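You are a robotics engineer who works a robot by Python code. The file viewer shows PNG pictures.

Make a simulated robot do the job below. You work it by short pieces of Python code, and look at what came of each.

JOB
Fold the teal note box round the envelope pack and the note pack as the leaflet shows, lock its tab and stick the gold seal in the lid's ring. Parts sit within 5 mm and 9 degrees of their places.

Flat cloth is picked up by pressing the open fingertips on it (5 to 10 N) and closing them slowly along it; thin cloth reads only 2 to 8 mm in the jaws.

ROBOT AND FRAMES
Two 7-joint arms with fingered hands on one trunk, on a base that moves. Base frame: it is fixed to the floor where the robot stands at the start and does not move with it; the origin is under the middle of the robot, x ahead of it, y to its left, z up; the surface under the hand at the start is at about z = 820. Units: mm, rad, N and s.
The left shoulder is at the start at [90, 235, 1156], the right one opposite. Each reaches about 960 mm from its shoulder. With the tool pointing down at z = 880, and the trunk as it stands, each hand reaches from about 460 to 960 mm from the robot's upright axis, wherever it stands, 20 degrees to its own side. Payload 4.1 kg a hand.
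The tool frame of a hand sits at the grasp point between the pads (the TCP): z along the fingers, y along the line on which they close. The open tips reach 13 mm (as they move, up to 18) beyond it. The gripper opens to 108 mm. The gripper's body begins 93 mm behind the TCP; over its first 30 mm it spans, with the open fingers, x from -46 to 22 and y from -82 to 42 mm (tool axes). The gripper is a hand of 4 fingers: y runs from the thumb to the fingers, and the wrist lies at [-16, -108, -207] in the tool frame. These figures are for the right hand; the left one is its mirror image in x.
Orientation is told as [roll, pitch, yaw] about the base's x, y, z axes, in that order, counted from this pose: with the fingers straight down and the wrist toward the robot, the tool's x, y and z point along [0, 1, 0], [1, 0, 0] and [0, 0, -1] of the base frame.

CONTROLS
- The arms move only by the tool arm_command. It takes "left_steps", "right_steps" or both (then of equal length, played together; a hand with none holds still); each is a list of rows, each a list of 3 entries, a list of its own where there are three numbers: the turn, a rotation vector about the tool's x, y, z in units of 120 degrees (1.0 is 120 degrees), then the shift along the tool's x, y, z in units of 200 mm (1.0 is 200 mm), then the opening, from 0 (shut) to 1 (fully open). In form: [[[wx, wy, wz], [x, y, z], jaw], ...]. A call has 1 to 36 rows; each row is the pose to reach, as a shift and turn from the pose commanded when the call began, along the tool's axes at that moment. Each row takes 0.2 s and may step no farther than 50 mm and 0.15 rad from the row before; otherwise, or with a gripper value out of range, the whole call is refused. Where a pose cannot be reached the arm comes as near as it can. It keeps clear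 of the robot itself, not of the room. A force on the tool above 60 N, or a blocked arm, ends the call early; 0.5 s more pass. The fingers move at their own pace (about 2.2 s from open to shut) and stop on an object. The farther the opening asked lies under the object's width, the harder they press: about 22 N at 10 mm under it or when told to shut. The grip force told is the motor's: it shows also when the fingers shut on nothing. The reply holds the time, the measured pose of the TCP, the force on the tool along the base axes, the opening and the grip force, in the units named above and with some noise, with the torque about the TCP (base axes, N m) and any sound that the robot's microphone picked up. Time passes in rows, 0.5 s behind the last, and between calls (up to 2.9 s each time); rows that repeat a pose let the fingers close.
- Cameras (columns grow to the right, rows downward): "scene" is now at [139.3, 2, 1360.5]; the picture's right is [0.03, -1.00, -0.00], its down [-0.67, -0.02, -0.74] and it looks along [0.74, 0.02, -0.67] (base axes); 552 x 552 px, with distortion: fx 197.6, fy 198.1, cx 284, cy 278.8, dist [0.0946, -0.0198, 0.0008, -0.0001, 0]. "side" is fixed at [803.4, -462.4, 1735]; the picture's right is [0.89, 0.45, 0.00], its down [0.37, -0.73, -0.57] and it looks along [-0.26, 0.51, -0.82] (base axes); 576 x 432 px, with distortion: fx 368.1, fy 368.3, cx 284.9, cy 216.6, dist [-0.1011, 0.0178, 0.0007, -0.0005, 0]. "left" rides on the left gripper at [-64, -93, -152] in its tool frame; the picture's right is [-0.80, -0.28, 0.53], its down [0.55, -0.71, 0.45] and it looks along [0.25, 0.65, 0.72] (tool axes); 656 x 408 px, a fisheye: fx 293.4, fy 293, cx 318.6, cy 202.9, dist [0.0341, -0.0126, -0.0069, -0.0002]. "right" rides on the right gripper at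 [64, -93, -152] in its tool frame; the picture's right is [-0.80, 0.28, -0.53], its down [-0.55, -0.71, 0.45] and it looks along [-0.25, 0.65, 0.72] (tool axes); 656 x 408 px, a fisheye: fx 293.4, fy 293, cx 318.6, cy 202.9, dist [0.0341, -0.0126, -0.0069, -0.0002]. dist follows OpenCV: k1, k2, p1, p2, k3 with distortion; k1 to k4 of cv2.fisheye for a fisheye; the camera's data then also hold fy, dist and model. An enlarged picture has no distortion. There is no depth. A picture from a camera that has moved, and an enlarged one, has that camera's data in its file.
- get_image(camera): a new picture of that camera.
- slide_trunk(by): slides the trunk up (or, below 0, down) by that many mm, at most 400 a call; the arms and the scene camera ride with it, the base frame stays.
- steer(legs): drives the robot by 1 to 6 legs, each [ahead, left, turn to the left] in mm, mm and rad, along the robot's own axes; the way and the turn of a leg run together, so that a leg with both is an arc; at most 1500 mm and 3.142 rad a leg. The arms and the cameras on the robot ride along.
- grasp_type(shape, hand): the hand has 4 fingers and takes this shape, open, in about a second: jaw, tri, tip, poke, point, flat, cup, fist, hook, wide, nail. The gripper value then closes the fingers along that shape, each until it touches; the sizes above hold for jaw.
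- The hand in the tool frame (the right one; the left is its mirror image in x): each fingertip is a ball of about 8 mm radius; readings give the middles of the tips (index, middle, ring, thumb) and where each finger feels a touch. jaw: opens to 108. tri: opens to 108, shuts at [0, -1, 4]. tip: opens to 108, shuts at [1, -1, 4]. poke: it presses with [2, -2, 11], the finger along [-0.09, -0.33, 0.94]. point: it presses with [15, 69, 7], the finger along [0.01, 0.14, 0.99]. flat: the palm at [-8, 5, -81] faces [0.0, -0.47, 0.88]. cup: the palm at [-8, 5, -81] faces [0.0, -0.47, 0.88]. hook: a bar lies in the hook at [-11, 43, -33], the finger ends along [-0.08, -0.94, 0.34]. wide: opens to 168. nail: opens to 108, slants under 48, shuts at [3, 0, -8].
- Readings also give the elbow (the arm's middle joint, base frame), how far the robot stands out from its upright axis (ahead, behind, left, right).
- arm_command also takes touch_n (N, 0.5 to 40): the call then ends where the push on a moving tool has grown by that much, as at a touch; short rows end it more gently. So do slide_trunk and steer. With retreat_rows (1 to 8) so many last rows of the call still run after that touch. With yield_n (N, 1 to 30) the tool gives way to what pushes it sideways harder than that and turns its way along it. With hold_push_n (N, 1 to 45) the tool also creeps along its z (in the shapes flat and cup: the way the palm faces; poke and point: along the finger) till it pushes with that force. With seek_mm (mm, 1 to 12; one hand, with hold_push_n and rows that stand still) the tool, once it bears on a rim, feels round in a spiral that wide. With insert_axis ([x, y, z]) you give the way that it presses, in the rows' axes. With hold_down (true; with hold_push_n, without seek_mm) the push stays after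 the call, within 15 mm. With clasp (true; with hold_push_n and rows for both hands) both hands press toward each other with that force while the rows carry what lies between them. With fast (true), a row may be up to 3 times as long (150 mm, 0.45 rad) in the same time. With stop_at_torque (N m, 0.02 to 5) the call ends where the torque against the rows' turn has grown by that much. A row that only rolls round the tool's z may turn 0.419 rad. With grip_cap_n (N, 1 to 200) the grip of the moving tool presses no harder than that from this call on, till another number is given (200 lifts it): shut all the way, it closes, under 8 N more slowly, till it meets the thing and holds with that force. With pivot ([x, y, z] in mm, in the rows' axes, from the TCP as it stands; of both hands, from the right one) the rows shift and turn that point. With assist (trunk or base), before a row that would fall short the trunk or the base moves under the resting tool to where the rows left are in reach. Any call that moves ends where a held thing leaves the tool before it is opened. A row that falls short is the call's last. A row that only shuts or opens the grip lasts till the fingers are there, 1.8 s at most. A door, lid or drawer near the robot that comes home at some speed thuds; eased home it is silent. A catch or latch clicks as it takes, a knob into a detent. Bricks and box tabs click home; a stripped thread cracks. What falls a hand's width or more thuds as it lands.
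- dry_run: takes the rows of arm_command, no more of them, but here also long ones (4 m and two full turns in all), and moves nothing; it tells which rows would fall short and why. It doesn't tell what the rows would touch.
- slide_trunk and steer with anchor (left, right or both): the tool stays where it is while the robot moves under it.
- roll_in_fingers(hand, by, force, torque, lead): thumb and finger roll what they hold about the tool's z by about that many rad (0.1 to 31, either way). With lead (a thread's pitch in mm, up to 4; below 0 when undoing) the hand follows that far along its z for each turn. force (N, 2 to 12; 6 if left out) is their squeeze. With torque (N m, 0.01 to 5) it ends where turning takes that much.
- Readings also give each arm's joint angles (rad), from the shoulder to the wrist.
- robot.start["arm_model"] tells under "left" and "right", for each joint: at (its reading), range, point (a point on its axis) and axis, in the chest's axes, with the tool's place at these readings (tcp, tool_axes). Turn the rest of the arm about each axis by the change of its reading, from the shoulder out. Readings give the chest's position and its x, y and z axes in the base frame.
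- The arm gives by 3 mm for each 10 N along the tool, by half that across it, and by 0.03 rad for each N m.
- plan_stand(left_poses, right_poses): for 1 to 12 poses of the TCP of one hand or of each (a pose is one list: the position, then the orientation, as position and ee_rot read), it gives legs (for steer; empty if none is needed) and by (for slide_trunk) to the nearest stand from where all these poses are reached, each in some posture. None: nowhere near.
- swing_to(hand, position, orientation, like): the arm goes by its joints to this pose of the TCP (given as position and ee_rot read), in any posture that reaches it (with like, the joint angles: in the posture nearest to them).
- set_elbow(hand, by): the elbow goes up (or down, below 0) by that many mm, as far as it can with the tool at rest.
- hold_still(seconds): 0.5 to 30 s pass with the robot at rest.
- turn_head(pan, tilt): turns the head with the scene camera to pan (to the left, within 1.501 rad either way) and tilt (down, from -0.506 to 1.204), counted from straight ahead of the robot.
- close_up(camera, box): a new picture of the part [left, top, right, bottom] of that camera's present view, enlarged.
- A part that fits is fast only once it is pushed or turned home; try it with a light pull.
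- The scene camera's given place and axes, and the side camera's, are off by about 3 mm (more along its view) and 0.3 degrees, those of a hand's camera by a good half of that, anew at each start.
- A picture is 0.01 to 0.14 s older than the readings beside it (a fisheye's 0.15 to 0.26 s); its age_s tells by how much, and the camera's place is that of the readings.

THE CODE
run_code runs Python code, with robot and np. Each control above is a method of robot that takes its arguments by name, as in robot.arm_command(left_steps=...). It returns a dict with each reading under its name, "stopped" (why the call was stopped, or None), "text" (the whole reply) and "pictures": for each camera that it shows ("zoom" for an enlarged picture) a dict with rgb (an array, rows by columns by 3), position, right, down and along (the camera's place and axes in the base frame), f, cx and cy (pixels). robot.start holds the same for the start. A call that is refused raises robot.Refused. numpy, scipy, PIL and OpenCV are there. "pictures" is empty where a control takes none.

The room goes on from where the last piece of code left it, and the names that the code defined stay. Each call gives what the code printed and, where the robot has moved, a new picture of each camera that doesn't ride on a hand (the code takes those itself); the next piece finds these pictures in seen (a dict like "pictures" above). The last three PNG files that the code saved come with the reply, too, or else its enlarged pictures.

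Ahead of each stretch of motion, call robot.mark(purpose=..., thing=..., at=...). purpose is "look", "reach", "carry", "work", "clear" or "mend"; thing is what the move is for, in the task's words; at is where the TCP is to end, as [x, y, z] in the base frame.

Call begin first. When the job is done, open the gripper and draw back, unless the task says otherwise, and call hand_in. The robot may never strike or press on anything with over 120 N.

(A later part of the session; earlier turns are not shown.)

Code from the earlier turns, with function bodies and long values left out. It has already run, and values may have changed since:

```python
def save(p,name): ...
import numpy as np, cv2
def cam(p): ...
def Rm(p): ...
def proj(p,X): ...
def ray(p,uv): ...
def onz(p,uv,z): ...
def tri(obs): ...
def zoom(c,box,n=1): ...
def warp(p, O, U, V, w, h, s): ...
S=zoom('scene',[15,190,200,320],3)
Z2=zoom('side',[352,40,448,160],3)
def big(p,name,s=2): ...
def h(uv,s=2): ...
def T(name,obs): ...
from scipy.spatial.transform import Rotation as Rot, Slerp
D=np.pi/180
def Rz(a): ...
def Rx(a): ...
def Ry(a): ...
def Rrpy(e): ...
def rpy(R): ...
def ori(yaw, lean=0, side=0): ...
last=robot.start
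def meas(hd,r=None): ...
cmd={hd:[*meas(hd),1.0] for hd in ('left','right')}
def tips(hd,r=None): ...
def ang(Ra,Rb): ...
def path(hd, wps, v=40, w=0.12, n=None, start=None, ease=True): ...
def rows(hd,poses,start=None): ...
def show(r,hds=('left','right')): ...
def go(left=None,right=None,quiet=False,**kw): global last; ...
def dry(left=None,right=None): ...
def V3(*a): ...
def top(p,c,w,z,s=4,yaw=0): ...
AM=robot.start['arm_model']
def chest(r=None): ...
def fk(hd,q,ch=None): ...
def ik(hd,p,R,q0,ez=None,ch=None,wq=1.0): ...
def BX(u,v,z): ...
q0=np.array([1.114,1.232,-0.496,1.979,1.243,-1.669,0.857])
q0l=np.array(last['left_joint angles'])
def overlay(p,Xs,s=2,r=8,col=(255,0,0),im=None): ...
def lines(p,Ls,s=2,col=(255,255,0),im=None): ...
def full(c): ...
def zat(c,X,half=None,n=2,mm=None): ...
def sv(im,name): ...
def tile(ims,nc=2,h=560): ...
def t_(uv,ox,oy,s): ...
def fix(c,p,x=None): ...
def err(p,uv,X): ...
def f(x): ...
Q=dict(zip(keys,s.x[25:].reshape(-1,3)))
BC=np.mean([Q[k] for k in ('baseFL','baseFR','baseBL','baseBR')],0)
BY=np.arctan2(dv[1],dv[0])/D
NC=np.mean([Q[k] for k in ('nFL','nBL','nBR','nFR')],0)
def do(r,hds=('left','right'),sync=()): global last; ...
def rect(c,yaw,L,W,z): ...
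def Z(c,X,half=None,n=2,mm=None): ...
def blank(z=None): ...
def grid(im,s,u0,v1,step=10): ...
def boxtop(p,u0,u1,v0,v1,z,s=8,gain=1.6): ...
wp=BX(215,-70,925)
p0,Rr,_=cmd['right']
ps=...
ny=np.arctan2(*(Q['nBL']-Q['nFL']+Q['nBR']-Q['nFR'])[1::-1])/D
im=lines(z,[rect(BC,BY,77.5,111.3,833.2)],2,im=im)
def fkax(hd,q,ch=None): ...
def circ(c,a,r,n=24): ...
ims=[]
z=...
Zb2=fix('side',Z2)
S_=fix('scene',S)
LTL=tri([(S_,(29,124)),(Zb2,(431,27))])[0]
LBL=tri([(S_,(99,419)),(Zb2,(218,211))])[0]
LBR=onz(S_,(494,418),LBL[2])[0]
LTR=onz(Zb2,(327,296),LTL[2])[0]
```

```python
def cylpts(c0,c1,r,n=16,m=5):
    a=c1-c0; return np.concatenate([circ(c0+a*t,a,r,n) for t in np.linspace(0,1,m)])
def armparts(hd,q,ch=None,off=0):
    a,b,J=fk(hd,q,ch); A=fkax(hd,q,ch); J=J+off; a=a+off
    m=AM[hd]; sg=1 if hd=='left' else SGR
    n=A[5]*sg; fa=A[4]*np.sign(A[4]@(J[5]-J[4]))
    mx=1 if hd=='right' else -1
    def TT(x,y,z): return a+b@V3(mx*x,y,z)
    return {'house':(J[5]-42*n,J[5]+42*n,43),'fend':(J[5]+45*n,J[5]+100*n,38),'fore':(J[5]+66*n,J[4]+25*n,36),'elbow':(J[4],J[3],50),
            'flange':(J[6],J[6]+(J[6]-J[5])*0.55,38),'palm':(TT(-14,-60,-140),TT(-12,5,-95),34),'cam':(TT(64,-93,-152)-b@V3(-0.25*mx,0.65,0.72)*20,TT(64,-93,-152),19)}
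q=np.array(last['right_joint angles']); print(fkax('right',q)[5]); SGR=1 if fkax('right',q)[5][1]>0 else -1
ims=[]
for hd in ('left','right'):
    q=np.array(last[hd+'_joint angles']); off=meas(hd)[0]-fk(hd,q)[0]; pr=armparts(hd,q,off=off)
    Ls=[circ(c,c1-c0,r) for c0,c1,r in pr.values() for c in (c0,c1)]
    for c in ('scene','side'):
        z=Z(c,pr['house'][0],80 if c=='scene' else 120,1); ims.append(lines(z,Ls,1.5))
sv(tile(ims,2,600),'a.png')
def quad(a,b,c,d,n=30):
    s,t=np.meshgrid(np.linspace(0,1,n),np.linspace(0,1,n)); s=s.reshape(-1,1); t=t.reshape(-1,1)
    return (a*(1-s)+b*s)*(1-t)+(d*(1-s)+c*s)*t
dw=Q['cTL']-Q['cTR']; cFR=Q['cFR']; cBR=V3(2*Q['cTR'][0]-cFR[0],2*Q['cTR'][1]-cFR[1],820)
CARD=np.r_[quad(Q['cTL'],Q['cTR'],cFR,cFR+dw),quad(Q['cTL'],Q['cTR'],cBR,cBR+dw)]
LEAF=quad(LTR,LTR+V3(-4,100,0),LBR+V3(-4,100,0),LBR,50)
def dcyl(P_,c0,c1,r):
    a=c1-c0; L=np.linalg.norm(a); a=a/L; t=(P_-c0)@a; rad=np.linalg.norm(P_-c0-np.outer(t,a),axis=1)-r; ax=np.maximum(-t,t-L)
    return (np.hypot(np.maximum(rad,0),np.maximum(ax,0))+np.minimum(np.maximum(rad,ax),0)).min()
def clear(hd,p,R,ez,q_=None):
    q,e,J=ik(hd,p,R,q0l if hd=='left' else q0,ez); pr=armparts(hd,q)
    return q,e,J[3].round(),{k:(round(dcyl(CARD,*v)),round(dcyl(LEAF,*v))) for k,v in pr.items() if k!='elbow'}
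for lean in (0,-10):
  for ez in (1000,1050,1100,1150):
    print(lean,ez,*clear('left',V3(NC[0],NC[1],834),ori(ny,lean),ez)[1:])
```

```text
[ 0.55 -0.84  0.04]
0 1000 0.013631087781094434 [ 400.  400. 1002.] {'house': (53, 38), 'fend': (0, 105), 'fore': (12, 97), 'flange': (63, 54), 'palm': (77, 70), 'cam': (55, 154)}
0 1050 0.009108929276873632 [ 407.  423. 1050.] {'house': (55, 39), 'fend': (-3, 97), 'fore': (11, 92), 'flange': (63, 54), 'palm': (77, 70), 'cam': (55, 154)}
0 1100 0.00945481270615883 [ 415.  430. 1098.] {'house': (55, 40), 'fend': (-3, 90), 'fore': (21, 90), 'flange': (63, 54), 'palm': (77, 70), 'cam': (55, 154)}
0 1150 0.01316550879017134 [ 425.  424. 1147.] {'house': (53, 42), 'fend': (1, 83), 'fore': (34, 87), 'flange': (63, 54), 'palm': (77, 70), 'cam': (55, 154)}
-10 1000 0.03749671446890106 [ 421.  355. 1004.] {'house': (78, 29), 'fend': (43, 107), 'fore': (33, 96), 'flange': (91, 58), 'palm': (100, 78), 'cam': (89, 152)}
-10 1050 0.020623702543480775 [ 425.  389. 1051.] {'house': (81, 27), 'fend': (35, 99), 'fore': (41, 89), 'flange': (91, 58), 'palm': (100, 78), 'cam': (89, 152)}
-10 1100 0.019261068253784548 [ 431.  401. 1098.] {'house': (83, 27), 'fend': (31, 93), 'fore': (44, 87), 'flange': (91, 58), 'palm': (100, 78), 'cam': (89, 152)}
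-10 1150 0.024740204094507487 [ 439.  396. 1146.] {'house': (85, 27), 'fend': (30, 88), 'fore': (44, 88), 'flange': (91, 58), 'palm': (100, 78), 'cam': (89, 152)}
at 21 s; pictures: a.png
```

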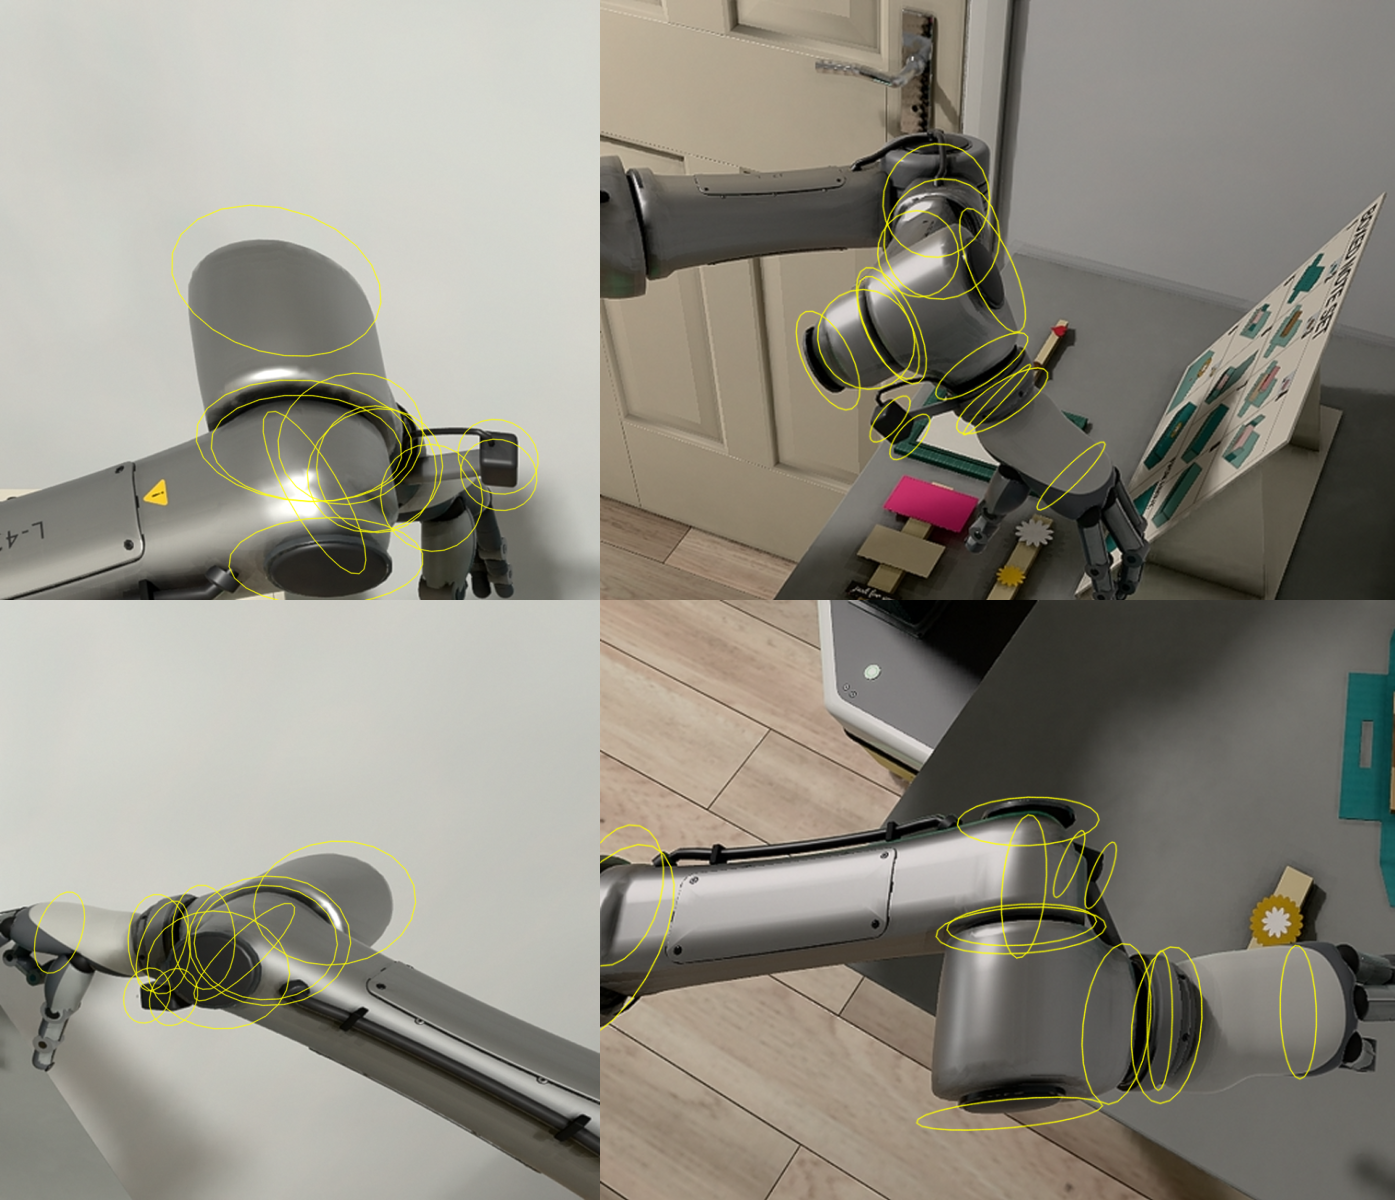

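```python
def stand(x,y,hd_,dz=0): return (V3(x,y,1144+dz)+Rz(hd_)@V3(4,0,0),Rz(hd_))
def margin(hd,q):
    lo,hi=np.array(AM[hd]['range']).T; return np.minimum(q-lo,hi-q).min()
qR=np.array(last['right_joint angles'])
tests=[('note','left',V3(NC[0],NC[1],834),ori(ny)),('place','left',BX(0,0,848),ori(BY)),
('Rwall','right',BX(88,-25,835),ori(BY,25)),('Lwall','left',BX(-88,-25,835),ori(BY,25)),('Lwall2','left',BX(-88,-25,835),ori(BY-20,25)),
('front','right',BX(20,-60,835),ori(BY,25)),('back','right',BX(40,72,835),ori(BY+90,25)),('back2','right',BX(-40,120,835),ori(BY+90,-20)),
('lip','right',BX(0,-55,840),ori(BY+20,45)),('lidL','left',BX(0,60,900),ori(BY-30,0)),('seal','right',V3(667,-320,835),ori(0))]
for st in [(100,-100,0),(130,-170,10),(150,-200,10),(120,-220,15)]:
    ch=stand(*st); print(st)
    for nm,hd,p,R in tests:
        q,e,J=ik(hd,p,R,q0l if hd=='left' else q0,1060,ch); pr=armparts(hd,q,ch)
        dc=min(dcyl(CARD,*v) for v in pr.values()); dl=min(dcyl(LEAF,*v) for v in pr.values())
        zl=min(cylpts(*v)[:,2].min() for v in pr.values())
        print('  %-7s e%5.1f m%.2f card%4d leaf%4d low%4d'%(nm,e,margin(hd,q),dc,dl,zl-820),q,J[3].round())
```

```text
(100, -100, 0)
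  note    e  0.0 m0.82 card  -2 leaf  38 low  81 [ 0.85  1.1  -1.01  1.69  0.73 -1.11  1.17] [ 413.  433. 1060.]
  place   e  0.0 m0.22 card  91 leaf 221 low  95 [ 1.27  0.39 -1.4   1.81  0.72 -1.78  2.03] [ 559.  170. 1059.]
  Rwall   e  0.0 m0.46 card 347 leaf 587 low  50 [ 0.93  1.05 -1.48  2.06 -0.16 -0.8   1.64] [ 431. -617. 1056.]
  Lwall   e  0.6 m0.02 card 115 leaf 226 low  70 [ 1.44  0.44 -1.92  2.13  0.51 -1.99  2.54] [ 570.  174. 1114.]
  Lwall2  e  0.0 m0.24 card 107 leaf 166 low  56 [ 1.23  0.61 -1.81  2.19  0.05 -1.77  2.1 ] [ 540.  259. 1058.]
  front   e  0.0 m0.31 card 300 leaf 546 low  51 [ 1.01  0.98 -1.64  2.2  -0.23 -1.04  1.74] [ 456. -593. 1056.]
  back    e  0.1 m0.35 card 323 leaf 551 low  70 [ 1.21  0.33 -0.64  0.55  1.98 -1.66 -1.61] [ 558. -360. 1052.]
  back2   e  0.1 m0.45 card 154 leaf 360 low  83 [ 1.31  0.12 -0.87  0.86  1.32 -1.55 -1.11] [ 556. -269. 1061.]
  lip     e  0.1 m0.59 card 314 leaf 559 low  -5 [ 0.96  1.04 -1.66  1.93 -1.15 -0.63  2.39] [ 436. -613. 1057.]
  lidL    e  0.0 m0.53 card  84 leaf 177 low 147 [ 1.21  0.53 -1.19  1.8   0.69 -1.47  1.35] [ 549.  229. 1060.]
  seal    e  0.0 m0.22 card 375 leaf 615 low  82 [ 0.84  1.12 -1.2   2.29  0.51 -1.33  1.46] [ 403. -639. 1058.]
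(130, -170, 10)
  note    e  0.0 m0.94 card  -1 leaf  38 low  81 [ 0.96  0.99 -1.08  1.58  0.79 -1.03  1.02] [ 391.  382. 1060.]
  place   e  0.0 m0.26 card 104 leaf 233 low  95 [ 1.28  0.36 -1.43  1.88  0.69 -1.75  1.98] [ 538.  165. 1059.]
  Rwall   e  0.0 m0.28 card 347 leaf 587 low  51 [ 0.88  1.11 -1.53  2.23 -0.24 -1.08  1.75] [ 526. -643. 1056.]
  Lwall   e  0.3 m0.02 card 120 leaf 217 low  64 [ 1.33  0.45 -1.86  2.17  0.28 -1.99  2.34] [ 533.  195. 1073.]
  Lwall2  e  0.0 m0.28 card 133 leaf 192 low  54 [ 1.22  0.62 -1.84  2.23 -0.05 -1.66  2.03] [ 498.  264. 1058.]
  front   e  0.0 m0.17 card 300 leaf 546 low  52 [ 1.02  0.97 -1.76  2.34 -0.27 -1.35  1.86] [ 567. -592. 1056.]
  back    e  0.0 m0.52 card 323 leaf 551 low  70 [ 1.1   0.72 -1.    1.17  2.34 -1.23 -1.42] [ 612. -497. 1053.]
  back2   e  0.0 m0.55 card 154 leaf 375 low  83 [ 1.25  0.36 -1.02  1.21  1.44 -1.46 -0.8 ] [ 628. -348. 1059.]
  lip     e  0.0 m0.41 card 314 leaf 559 low -13 [ 0.96  1.06 -1.8   2.11 -0.98 -0.96  2.19] [ 543. -624. 1056.]
  lidL    e  0.0 m0.58 card  99 leaf 201 low 147 [ 1.23  0.49 -1.22  1.84  0.7  -1.42  1.28] [ 522.  217. 1060.]
  seal    e  0.0 m0.04 card 375 leaf 615 low  82 [ 0.77  1.19 -1.23  2.48  0.41 -1.51  1.69] [ 498. -671. 1058.]
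(150, -200, 10)
  note    e  0.0 m0.90 card   0 leaf  38 low  81 [ 0.9   1.05 -1.03  1.61  0.81 -1.02  0.97] [ 386.  368. 1060.]
  place   e  0.0 m0.24 card  97 leaf 226 low  95 [ 1.26  0.45 -1.44  2.    0.67 -1.77  2.  ] [ 549.  168. 1059.]
  Rwall   e  0.0 m0.25 card 347 leaf 587 low  51 [ 0.96  1.04 -1.63  2.26 -0.24 -1.2   1.8 ] [ 570. -646. 1056.]
  Lwall   e  3.3 m0.02 card 140 leaf 215 low   6 [ 0.73  0.43 -1.37  2.15 -0.31 -1.99  1.62] [432. 196. 889.]
  Lwall2  e  0.0 m0.21 card 133 leaf 191 low  54 [ 1.19  0.7  -1.87  2.3  -0.11 -1.66  2.03] [ 499.  263. 1058.]
  front   e  0.0 m0.16 card 300 leaf 546 low  52 [ 1.1   0.87 -1.84  2.35 -0.25 -1.47  1.92] [ 611. -581. 1057.]
  back    e  0.0 m0.52 card 323 leaf 551 low  70 [ 1.1   0.72 -1.04  1.26  2.34 -1.14 -1.37] [ 632. -525. 1053.]
  back2   e  0.0 m0.57 card 154 leaf 375 low  83 [ 1.27  0.32 -1.04  1.23  1.43 -1.44 -0.74] [ 646. -361. 1059.]
  lip     e  0.0 m0.37 card 314 leaf 559 low -14 [ 1.05  0.96 -1.92  2.14 -0.92 -1.11  2.15] [ 590. -617. 1056.]
  lidL    e  0.0 m0.56 card  96 leaf 197 low 147 [ 1.19  0.58 -1.21  1.95  0.7  -1.43  1.29] [ 527.  219. 1060.]
  seal    e  3.3 m0.02 card 374 leaf 614 low  81 [ 0.63  1.   -1.06  2.49  0.37 -1.72  1.59] [ 515. -667.  984.]
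(120, -220, 15)
  note    e  0.0 m1.05 card   3 leaf  38 low  81 [ 1.05  0.87 -1.1   1.36  0.88 -0.96  0.83] [ 376.  322. 1060.]
  place   e  0.0 m0.34 card 130 leaf 262 low  95 [ 1.28  0.37 -1.42  1.85  0.66 -1.67  1.87] [ 496.  153. 1059.]
  Rwall   e  0.0 m0.28 card 347 leaf 587 low  51 [ 0.91  1.09 -1.56  2.23 -0.21 -1.18  1.8 ] [ 565. -646. 1057.]
  Lwall   e  0.0 m0.14 card 153 leaf 242 low  58 [ 1.27  0.5  -1.8   2.14  0.16 -1.87  2.18] [ 475.  201. 1058.]
  Lwall2  e  0.0 m0.33 card 152 leaf 240 low  52 [ 1.2   0.67 -1.79  2.18 -0.08 -1.49  1.95] [ 436.  262. 1058.]
  front   e  0.0 m0.19 card 300 leaf 546 low  52 [ 1.06  0.93 -1.77  2.32 -0.22 -1.45  1.91] [ 602. -584. 1057.]
  back    e  0.0 m0.53 card 323 leaf 551 low  70 [ 1.08  0.75 -0.99  1.18  2.34 -1.17 -1.39] [ 625. -516. 1053.]
  back2   e  0.0 m0.55 card 154 leaf 375 low  83 [ 1.25  0.35 -0.99  1.13  1.41 -1.46 -0.79] [ 631. -350. 1059.]
  lip     e  0.0 m0.40 card 314 leaf 559 low -13 [ 1.    1.01 -1.85  2.11 -0.89 -1.08  2.16] [ 583. -618. 1056.]
  lidL    e  0.0 m0.66 card 125 leaf 243 low 147 [ 1.23  0.48 -1.2   1.78  0.73 -1.35  1.16] [ 480.  193. 1060.]
  seal    e  0.0 m0.03 card 375 leaf 615 low  82 [ 0.81  1.16 -1.27  2.48  0.43 -1.59  1.79] [ 541. -676. 1058.]
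at 21 s; pictures: none, as the robot has not moved
```

```python
def clr(hd,p,R,ez,ch=None):
    q,e,J=ik(hd,p,R,q0l if hd=='left' else q0,ez,ch); pr=armparts(hd,q,ch)
    return round(min(dcyl(CARD,*v) for v in pr.values())),round(min(dcyl(LEAF,*v) for v in pr.values())),round(e,1)
for dz in (0,120):
  for off in (0,10,18):
    for side in (0,-4,4):
        for lean in (0,-3):
            R=ori(ny,lean,side); p=V3(NC[0],NC[1],834)+ori(ny)[:,0]*off
            print(dz,off,side,lean,[clr('left',p,R,ez+dz,stand(0,0,0,dz))[:2] for ez in (1000,1060,1130)])
```

```text
0 0 0 0 [(0, 38), (-3, 39), (-1, 41)]
0 0 0 -3 [(11, 35), (6, 35), (7, 36)]
0 0 -4 0 [(1, 25), (2, 26), (5, 27)]
0 0 -4 -3 [(11, 22), (11, 21), (10, 22)]
0 0 4 0 [(-1, 51), (-4, 52), (-5, 55)]
0 0 4 -3 [(10, 48), (4, 48), (4, 50)]
0 10 0 0 [(0, 29), (1, 30), (3, 32)]
0 10 0 -3 [(11, 26), (10, 25), (10, 27)]
0 10 -4 0 [(7, 17), (6, 17), (11, 18)]
0 10 -4 -3 [(15, 13), (16, 12), (15, 13)]
0 10 4 0 [(-1, 42), (-3, 43), (-3, 46)]
0 10 4 -3 [(10, 39), (5, 39), (6, 41)]
0 18 0 0 [(5, 23), (5, 23), (8, 25)]
0 18 0 -3 [(13, 19), (14, 18), (13, 19)]
0 18 -4 0 [(12, 10), (10, 10), (17, 12)]
0 18 -4 -3 [(19, 7), (20, 5), (19, 6)]
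0 18 4 0 [(-2, 35), (0, 36), (0, 38)]
0 18 4 -3 [(9, 31), (9, 31), (9, 33)]
120 0 0 0 [(-3, 39), (2, 42), (23, 52)]
120 0 0 -3 [(6, 35), (7, 37), (13, 43)]
120 0 -4 0 [(2, 26), (10, 29), (35, 39)]
120 0 -4 -3 [(11, 21), (10, 23), (24, 29)]
120 0 4 0 [(-5, 53), (-3, 56), (12, 65)]
120 0 4 -3 [(4, 48), (4, 51), (5, 57)]
120 10 0 0 [(1, 30), (8, 33), (31, 42)]
120 10 0 -3 [(10, 25), (10, 27), (21, 33)]
120 10 -4 0 [(6, 17), (17, 20), (44, 30)]
120 10 -4 -3 [(16, 12), (15, 13), (31, 19)]
120 10 4 0 [(-3, 43), (0, 47), (19, 55)]
120 10 4 -3 [(5, 39), (6, 41), (11, 47)]
120 18 0 0 [(4, 23), (13, 26), (38, 35)]
120 18 0 -3 [(14, 18), (13, 20), (27, 25)]
120 18 -4 0 [(10, 10), (22, 13), (51, 22)]
120 18 -4 -3 [(20, 5), (20, 6), (38, 12)]
120 18 4 0 [(0, 36), (4, 39), (25, 47)]
120 18 4 -3 [(9, 31), (8, 34), (16, 40)]
at 21 s; pictures: none, as the robot has not moved
```

```python
for st in ((0,0,0),(100,-100,5)):
  for dz in (0,80,160):
    ch=stand(*st,dz)
    for ez in (1100,1150,1200,1250):
        R=ori(ny,-1,0); p=V3(NC[0],NC[1],834)+ori(ny)[:,0]*8
        q,e,J=ik('left',p,R,q0l,ez+dz,ch); pr=armparts('left',q,ch)
        print(st,dz,ez+dz,round(min(dcyl(CARD,*v) for v in pr.values())),round(min(dcyl(LEAF,*v) for v in pr.values())),round(e,1),q,J[3].round())
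```

```text
(0, 0, 0) 0 1100 3 31 0.0 [ 1.21  0.84 -1.38  1.31  0.89 -1.    1.23] [ 414.  433. 1098.]
(0, 0, 0) 0 1150 4 33 0.0 [ 1.37  0.87 -1.68  1.33  1.   -0.85  1.36] [ 423.  427. 1147.]
(0, 0, 0) 0 1200 13 35 0.0 [ 1.54  0.84 -2.01  1.34  1.1  -0.68  1.49] [ 433.  405. 1194.]
(0, 0, 0) 0 1250 25 41 0.0 [ 1.71  0.74 -2.38  1.34  1.2  -0.46  1.67] [ 446.  362. 1239.]
(0, 0, 0) 80 1180 7 34 0.0 [ 1.26  0.77 -1.71  1.2   0.91 -0.75  1.41] [ 427.  409. 1176.]
(0, 0, 0) 80 1230 20 38 0.0 [ 1.43  0.74 -2.07  1.21  1.01 -0.57  1.6 ] [ 443.  386. 1223.]
(0, 0, 0) 80 1280 40 46 0.1 [ 1.59  0.63 -2.48  1.21  1.07 -0.34  1.86] [ 459.  340. 1263.]
(0, 0, 0) 80 1330 44 46 0.2 [ 1.61  0.61 -2.55  1.21  1.06 -0.31  1.92] [ 462.  332. 1267.]
(0, 0, 0) 160 1260 28 42 0.0 [ 1.34  0.59 -2.23  1.    1.   -0.42  1.71] [ 450.  349. 1249.]
(0, 0, 0) 160 1310 46 45 0.2 [ 1.44  0.52 -2.55  1.    1.02 -0.26  1.96] [ 462.  318. 1270.]
(0, 0, 0) 160 1360 47 45 0.3 [ 1.44  0.52 -2.55  1.    1.02 -0.26  1.97] [ 462.  318. 1270.]
(0, 0, 0) 160 1410 47 45 0.5 [ 1.44  0.52 -2.55  1.    1.02 -0.26  1.97] [ 462.  319. 1270.]
(100, -100, 5) 0 1100 3 31 0.0 [ 1.08  1.05 -1.3   1.62  0.82 -1.    1.22] [ 414.  433. 1099.]
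(100, -100, 5) 0 1150 4 33 0.0 [ 1.26  1.08 -1.59  1.63  0.86 -0.87  1.36] [ 425.  429. 1147.]
(100, -100, 5) 0 1200 14 36 0.0 [ 1.46  1.07 -1.9   1.63  0.88 -0.72  1.51] [ 439.  414. 1195.]
(100, -100, 5) 0 1250 29 43 0.0 [ 1.65  1.01 -2.24  1.62  0.86 -0.54  1.72] [ 457.  384. 1242.]
(100, -100, 5) 80 1180 8 34 0.0 [ 1.14  0.99 -1.6   1.51  0.73 -0.78  1.42] [ 431.  416. 1177.]
(100, -100, 5) 80 1230 22 39 0.0 [ 1.33  0.98 -1.93  1.51  0.73 -0.63  1.63] [ 452.  402. 1224.]
(100, -100, 5) 80 1280 43 46 0.0 [ 1.52  0.91 -2.29  1.49  0.67 -0.46  1.92] [ 476.  371. 1269.]
(100, -100, 5) 80 1330 57 36 0.1 [ 1.63  0.83 -2.55  1.45  0.5  -0.32  2.26] [ 495.  339. 1296.]
(100, -100, 5) 160 1260 32 44 0.0 [ 1.23  0.86 -2.    1.32  0.61 -0.52  1.76] [ 465.  378. 1253.]
(100, -100, 5) 160 1310 54 38 0.1 [ 1.4   0.79 -2.37  1.29  0.47 -0.35  2.17] [ 493.  347. 1292.]
(100, -100, 5) 160 1360 58 27 0.2 [ 1.47  0.73 -2.55  1.25  0.31 -0.27  2.47] [ 506.  326. 1306.]
(100, -100, 5) 160 1410 58 27 0.4 [ 1.47  0.73 -2.55  1.25  0.31 -0.27  2.47] [ 506.  326. 1306.]
at 21 s; pictures: none, as the robot has not moved
```

```python
nR=ori(ny,-1,0); ngp=V3(NC[0],NC[1],834)+ori(ny)[:,0]*6
qg,e,J=ik('left',ngp,nR,q0l,1250); print(qg,J[3])
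qq=qg
for z in range(850,971,20):
    qq,e,J=ik('left',V3(ngp[0],ngp[1],z),nR,qq); pr=armparts('left',qq)
    print(z,qq,J[3].round(),round(min(dcyl(CARD,*v) for v in pr.values())),round(min(dcyl(LEAF,*v) for v in pr.values())))
qa=np.array(last['left_joint angles'])
for t in np.linspace(0,1,11):
    q=qa+(qq-qa)*t; a,b,J=fk('left',q); pr=armparts('left',q)
    th=a+b@V3(7,-61,2)
    print(a.round(),'thumb',th.round(),round(np.linalg.norm(CARD-th,axis=1).min()-10),round(min(dcyl(CARD,*v) for v in pr.values())),round(min(dcyl(LEAF,*v) for v in pr.values())))
```

```text
[ 1.72  0.74 -2.38  1.34  1.2  -0.46  1.67] [ 446.14  360.19 1238.73]
850 [ 1.75  0.75 -2.39  1.36  1.24 -0.47  1.64] [ 443.  361. 1251.] 30 43
870 [ 1.79  0.77 -2.39  1.38  1.28 -0.48  1.59] [ 439.  361. 1265.] 42 44
890 [ 1.82  0.78 -2.38  1.4   1.33 -0.5   1.55] [ 435.  362. 1278.] 58 42
910 [ 1.86  0.79 -2.38  1.41  1.38 -0.52  1.5 ] [ 431.  363. 1291.] 76 41
930 [ 1.89  0.8  -2.37  1.42  1.43 -0.54  1.45] [ 426.  363. 1302.] 94 40
950 [ 1.92  0.82 -2.36  1.42  1.47 -0.56  1.4 ] [ 421.  364. 1313.] 113 41
970 [ 1.94  0.83 -2.34  1.42  1.52 -0.59  1.35] [ 416.  365. 1323.] 133 44
[ 623.  180. 1048.] thumb [ 562.  187. 1046.] 134 169 208
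[ 635.  158. 1018.] thumb [ 574.  167. 1021.] 111 137 204
[646. 143. 990.] thumb [585. 153. 996.] 91 106 201
[657. 136. 964.] thumb [598. 145. 973.] 73 77 198
[672. 137. 941.] thumb [612. 145. 953.] 52 51 190
[689. 146. 924.] thumb [629. 152. 936.] 30 34 178
[710. 163. 912.] thumb [649. 167. 925.] 6 38 160
[734. 187. 910.] thumb [674. 188. 921.] 0 54 137
[762. 218. 917.] thumb [701. 215. 926.] 2 77 109
[792. 254. 937.] thumb [731. 248. 941.] 41 109 77
[823. 293. 970.] thumb [762. 284. 969.] 92 133 44
at 21 s; pictures: none, as the robot has not moved
```

```python
robot.mark(purpose='reach',thing='note pack',at=ngp.tolist())
do(robot.grasp_type(shape='tri',hand='left'),('left',))
do(robot.set_elbow(hand='left',by=190),('left',))
ps=path('left',[(V3(745,245,1030),ori(8,-0.5),1.0),(V3(ngp[0]-6,ngp[1]-4,975),nR,0.95),(V3(ngp[0],ngp[1],915),nR,0.85)],v=32)
qq=np.array(last['left_joint angles'])
for p,R,g in ps:
    qq,e,J=ik('left',p,R,qq); pr=armparts('left',qq); th=p+R@V3(7,-61,2); rg=p+R@V3(28,10,-50)
    print(p.round(),J[3].round(),round(np.linalg.norm(CARD-th,axis=1).min()-10),round(np.linalg.norm(LEAF-rg,axis=1).min()-22),round(min(dcyl(CARD,*v) for v in pr.values())),round(min(dcyl(LEAF,*v) for v in pr.values())))
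dry(left=ps)
```

```text
t 22.0 stopped: None
left p [628.2, 179.7, 1043.9] rpy [0.1 0.1 0.1] F [0.3, -0.5, -0.1] open 105.5 grip 0.1 elb [378.6, 490.5, 1140.4]
   tips [[-10.9, 60.4, 3.8], [10.3, 60.8, 4.2], [26.4, -8.4, -56.9], [6.9, -60.8, 1.3]] err [ 1.6 -0.2 -0.3] 0.11 q [1.194, 1.03, -0.864, 2.196, 1.018, -1.649, 1.295]
t 23.7 stopped: None
left p [628.2, 179.7, 1044.0] rpy [-0.1  0.1  0.1] F [-0.1, 0.5, 0.8] open 105.2 grip 0.1 elb [337.3, 481.8, 1325.8]
   tips [[-10.9, 60.4, 3.8], [10.3, 60.8, 4.2], [27.3, -8.4, -59.7], [6.9, -60.8, 1.3]] err [ 1.6 -0.2 -0.2] 0.0 q [1.892, 1.216, -1.789, 2.218, 1.138, -1.087, 1.555]
[ 633.  183. 1044.] [ 340.  479. 1325.] 124 173 163 198
[ 651.  193. 1044.] [ 344.  477. 1322.] 109 156 156 181
[ 678.  207. 1041.] [ 350.  472. 1318.] 89 132 149 155
[ 705.  222. 1038.] [ 358.  467. 1313.] 73 108 146 129
[ 730.  237. 1033.] [ 367.  460. 1306.] 63 87 148 105
[ 755.  251. 1027.] [ 377.  452. 1299.] 62 70 153 84
[ 783.  268. 1013.] [ 390.  442. 1287.] 69 59 159 63
[806. 282. 994.] [ 402.  432. 1271.] 82 62 157 52
[817. 290. 971.] [ 411.  425. 1257.] 87 73 134 46
[821. 292. 944.] [ 416.  423. 1241.] 83 87 107 41
[823. 293. 922.] [ 419.  422. 1229.] 79 97 86 40
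[823. 293. 915.] [ 420.  422. 1225.] 77 100 79 41
every row is in reach
left fingertips at the last pose, as now bent (base frame): [[885.0, 299.0, 911.0], [880.0, 318.0, 911.0], [810.0, 317.0, 976.0], [762.0, 285.0, 915.0]]
at 24 s; pictures: scene, side
```

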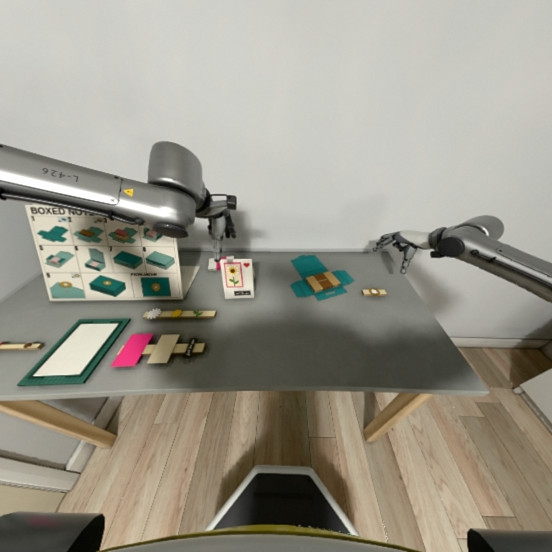

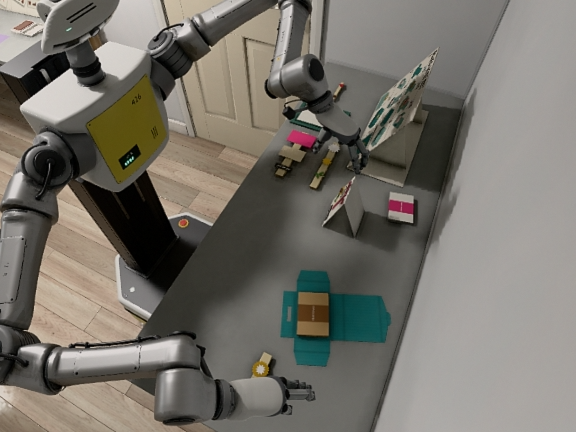

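```python
za=Z('scene',LTL*0.45+LBR*0.55+V3(0,60,30),n=3,half=46); zb=Z('scene',LTL*0.5+LBR*0.5+V3(0,-110,10),n=3,half=46)
U_=(LBR-LBL)/np.linalg.norm(LBR-LBL); V_=(LBL-LTL)/np.linalg.norm(LBL-LTL)
a=warp(za,LTL,U_,V_,425,300,3.2); b=warp(zb,LTL,U_,V_,425,300,3.2); m=(a.sum(2)==0); a[m]=b[m]; sv(a,'a.png')
go(left=ps)
def chk(hd):
    q=np.array(last[hd+'_joint angles']); pr=armparts(hd,q,off=meas(hd)[0]-fk(hd,q)[0])
    print(hd,'card',round(min(dcyl(CARD,*v) for v in pr.values())),'leaf',round(min(dcyl(LEAF,*v) for v in pr.values())),'low',round(min(cylpts(*v)[:,2].min() for v in pr.values())-820))
chk('left')
qq=np.array(last['left_joint angles'])
for z in (890,870,850,834):
    qq,e,J=ik('left',V3(ngp[0],ngp[1],z),nR,qq); pr=armparts('left',qq); print(z,J[3].round(),round(min(dcyl(CARD,*v) for v in pr.values())))
z=Z('left',NC,mm=75); im=lines(z,[rect(NC,ny,73.7,105.1,833.1)],1.5); sv(overlay(z,tips('left'),1.5,im=im),'b.png')
```

```text
t 27.2 stopped: None
left p [822.4, 292.8, 915.7] rpy [ 0.4  1.1 14.5] F [-0.7, -0.3, -0.1] open 93.1 grip 0.0 elb [417.8, 423.9, 1231.3]
   tips [[-8.2, 52.5, 5.0], [10.4, 53.0, 3.8], [27.3, -8.4, -59.7], [6.6, -53.8, 3.0]] err [-0.3 -0.2  0.7] 0.45 q [1.618, 0.937, -1.868, 1.435, 1.182, -0.843, 1.356]
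  > left joints allow a turn about the tool's z of: [1.396, -1.222]
left card 79 leaf 41 low 163
890 [ 424.  421. 1211.] 55
870 [ 426.  419. 1199.] 36
850 [ 429.  417. 1187.] 19
834 [ 431.  415. 1176.] 8
at 27 s; pictures: scene, side, a.png, b.png
```

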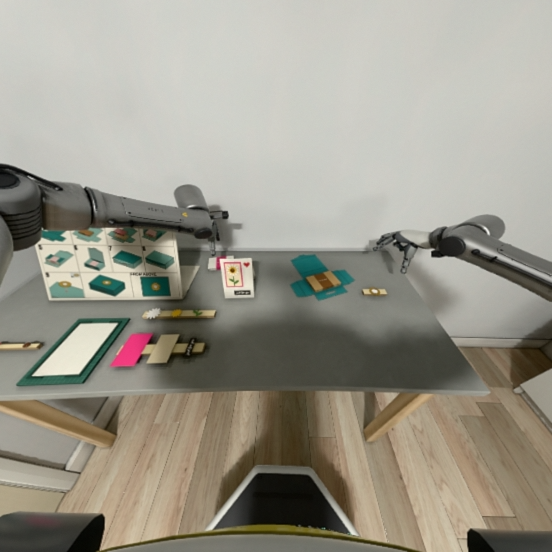

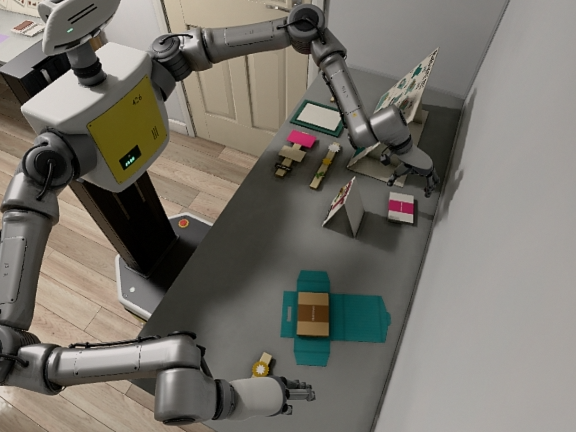

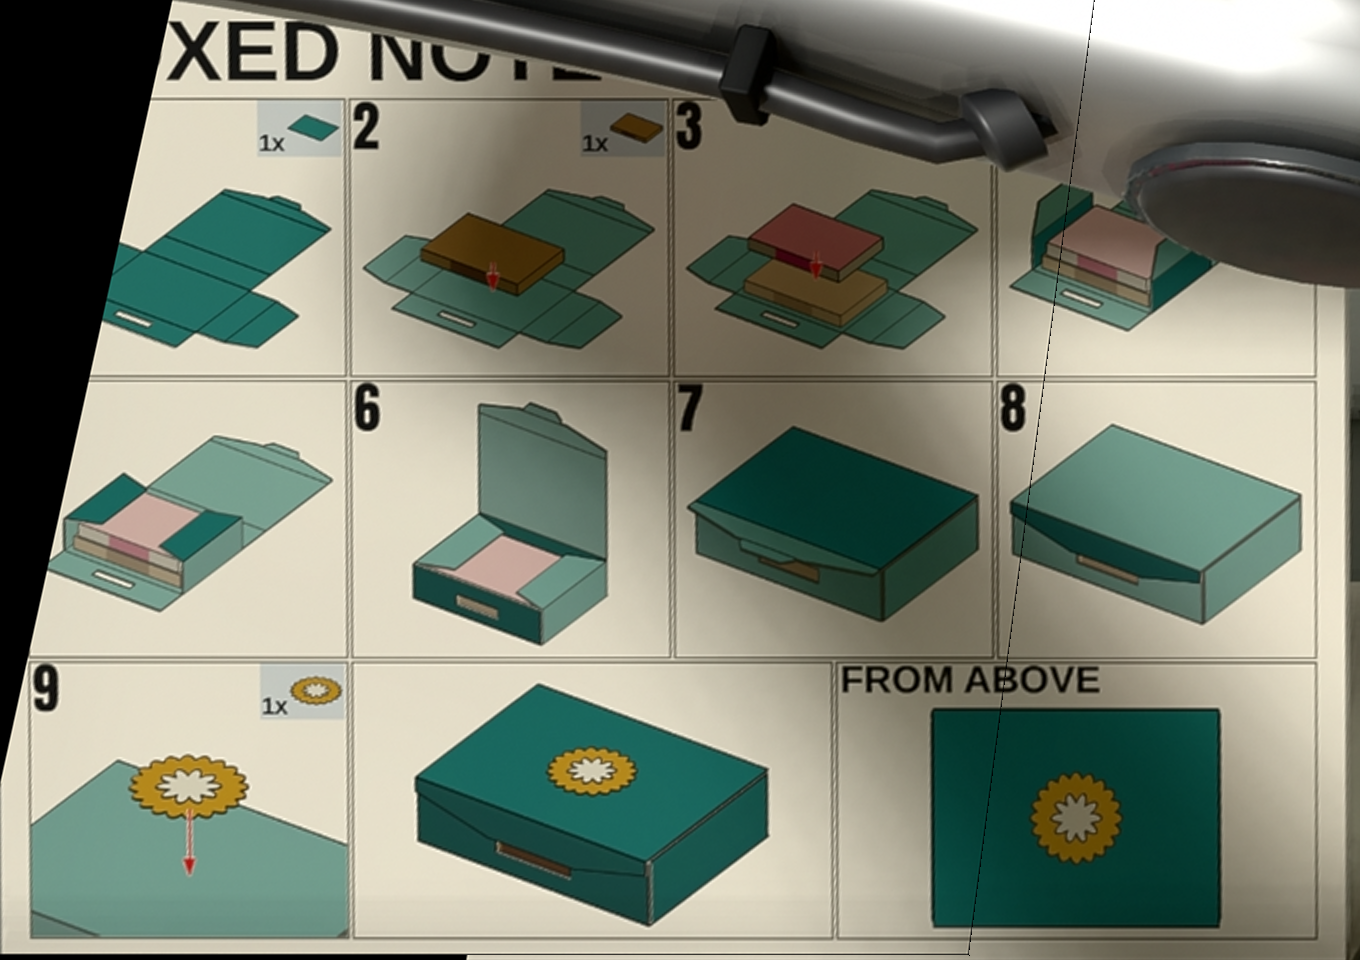

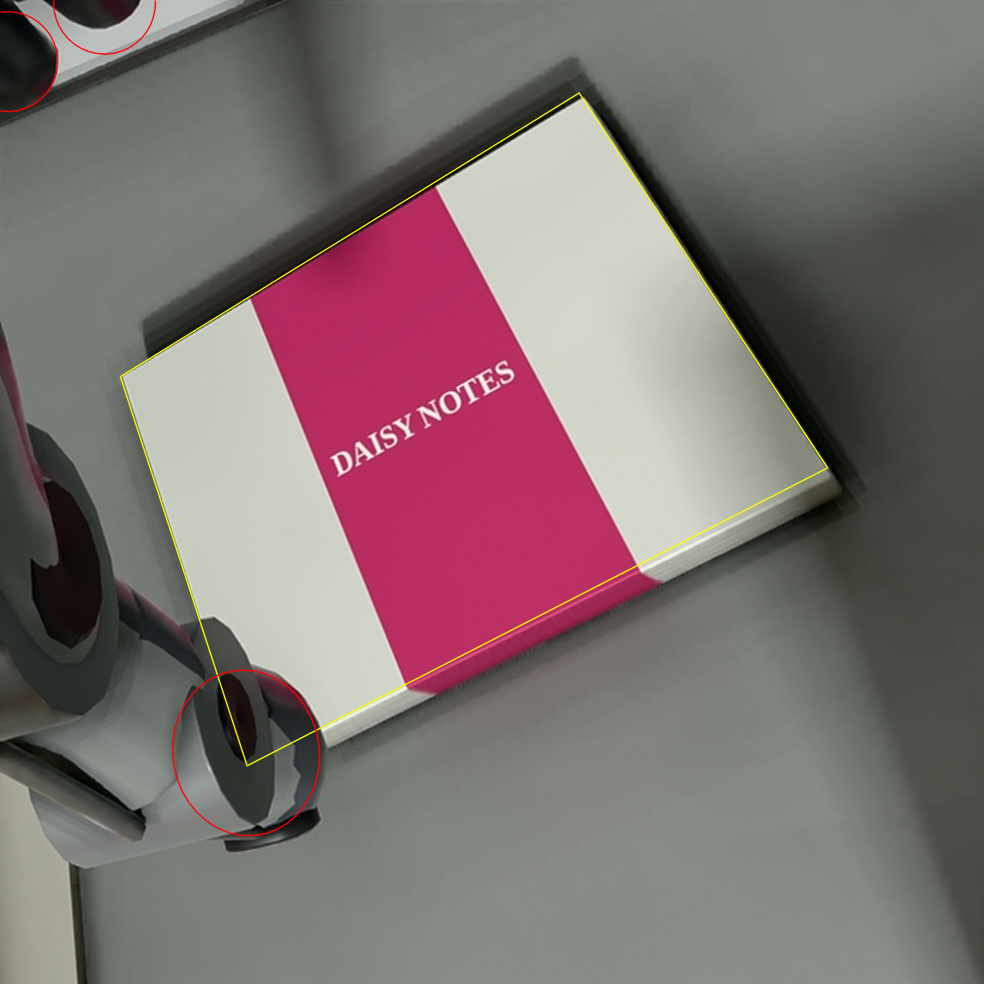

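```python
do(robot.set_elbow(hand='left',by=55),('left',))
qq=np.array(last['left_joint angles'])
for z in (890,870,850,834):
    qq,e,J=ik('left',V3(ngp[0],ngp[1],z),nR,qq); pr=armparts('left',qq); dc=min(dcyl(CARD,*v) for v in pr.values()); print(z,J[3].round(),round(dc))
ngp=V3(NC[0],NC[1],834)+ori(ny)[:,0]*4; nR=ori(ny,-0.3,0)
if dc>14:
    go(left=path('left',[(ngp+V3(0,0,14),nR,0.82)],v=20)); chk('left')
    go(left=path('left',[(ngp,nR,0.80)],v=5,ease=False),touch_n=5); chk('left')
    if not last['stopped']: go(left=[(ngp,nR,0.52)]*3,grip_cap_n=10)
print(tips('left'))
z=Z('left',NC,mm=75); im=lines(z,[rect(NC,ny,73.7,105.1,833.1)],1.5); sv(overlay(z,tips('left'),1.5,im=im),'b.png')
z=Z('side',V3(740,240,930),70); big(z,'a.png')
```

```text
t 28.2 stopped: None
left p [823.1, 294.1, 916.5] rpy [ 0.3  0.9 14.4] F [-0.6, 0.3, 0.3] open 92.4 grip 0.1 elb [425.9, 382.6, 1284.5]
   tips [[-9.4, 53.4, 3.6], [8.8, 52.8, 3.9], [27.3, -8.4, -59.7], [6.6, -53.8, 3.0]] err [0.4 1.1 1.5] 0.46 q [1.822, 0.853, -2.258, 1.438, 1.318, -0.606, 1.473]
890 [ 433.  380. 1264.] 57
870 [ 436.  379. 1251.] 40
850 [ 440.  378. 1237.] 27
834 [ 443.  377. 1226.] 19
t 29.7 stopped: None
left p [823.9, 291.8, 850.7] rpy [ 0.2  0.5 14.6] F [0.2, 0.0, 0.1] open 91.4 grip 0.0 elb [434.3, 396.2, 1228.1]
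   tips [[-8.6, 52.4, 5.2], [8.9, 51.9, 4.6], [27.3, -8.4, -59.7], [6.5, -51.8, 3.7]] err [0.7 0.7 2.7] 0.28 q [1.653, 0.841, -2.154, 1.398, 1.122, -0.621, 1.574]
  > left joints allow a turn about the tool's z of: [0.349, -1.222]
left card 25 leaf 43 low 98
t 30.7 stopped: None
left p [823.8, 291.9, 835.2] rpy [ 0.2  0.5 14.5] F [0.2, -0.2, -0.4] open 84.7 grip 0.1 elb [434.1, 391.9, 1217.1]
   tips [[-9.9, 50.2, 3.8], [9.1, 51.0, 3.7], [26.4, -6.8, -59.4], [5.6, -51.3, 1.3]] err [0.6 0.8 1.2] 0.33 q [1.623, 0.829, -2.147, 1.377, 1.098, -0.613, 1.587]
  > left joints allow a turn about the tool's z of: [0.349, -1.222]
left card 17 leaf 42 low 83
t 32.4 stopped: None
left p [823.9, 292.0, 835.5] rpy [ 0.2  0.5 14.5] F [0.2, 0.1, -0.2] open 69.4 grip 10.2 elb [434.1, 391.9, 1217.1]
   tips [[-9.0, 41.5, 4.4], [8.6, 42.2, 4.2], [26.6, -6.4, -69.5], [5.2, -43.5, 2.8]] err [0.7 0.9 1.5] 0.33 q [1.623, 0.831, -2.147, 1.377, 1.096, -0.613, 1.588]
  > left_mean force: [-0.04, -0.14, 0.09]
  > left_touch: [[-9.4, 36.6, 4.3], [8.5, 37.4, 3.7], -, [4.8, -36.8, 2.6]]
  > right_mean force: [0.19, 0.1, 0.11]
  > left joints allow a turn about the tool's z of: [0.349, -1.222]
[[866.29 293.68 830.7 ]
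 [862.56 310.89 830.95]
 [811.7  316.11 905.13]
 [780.46 286.15 833.11]]
at 32 s; pictures: scene, side, b.png, a.png
```

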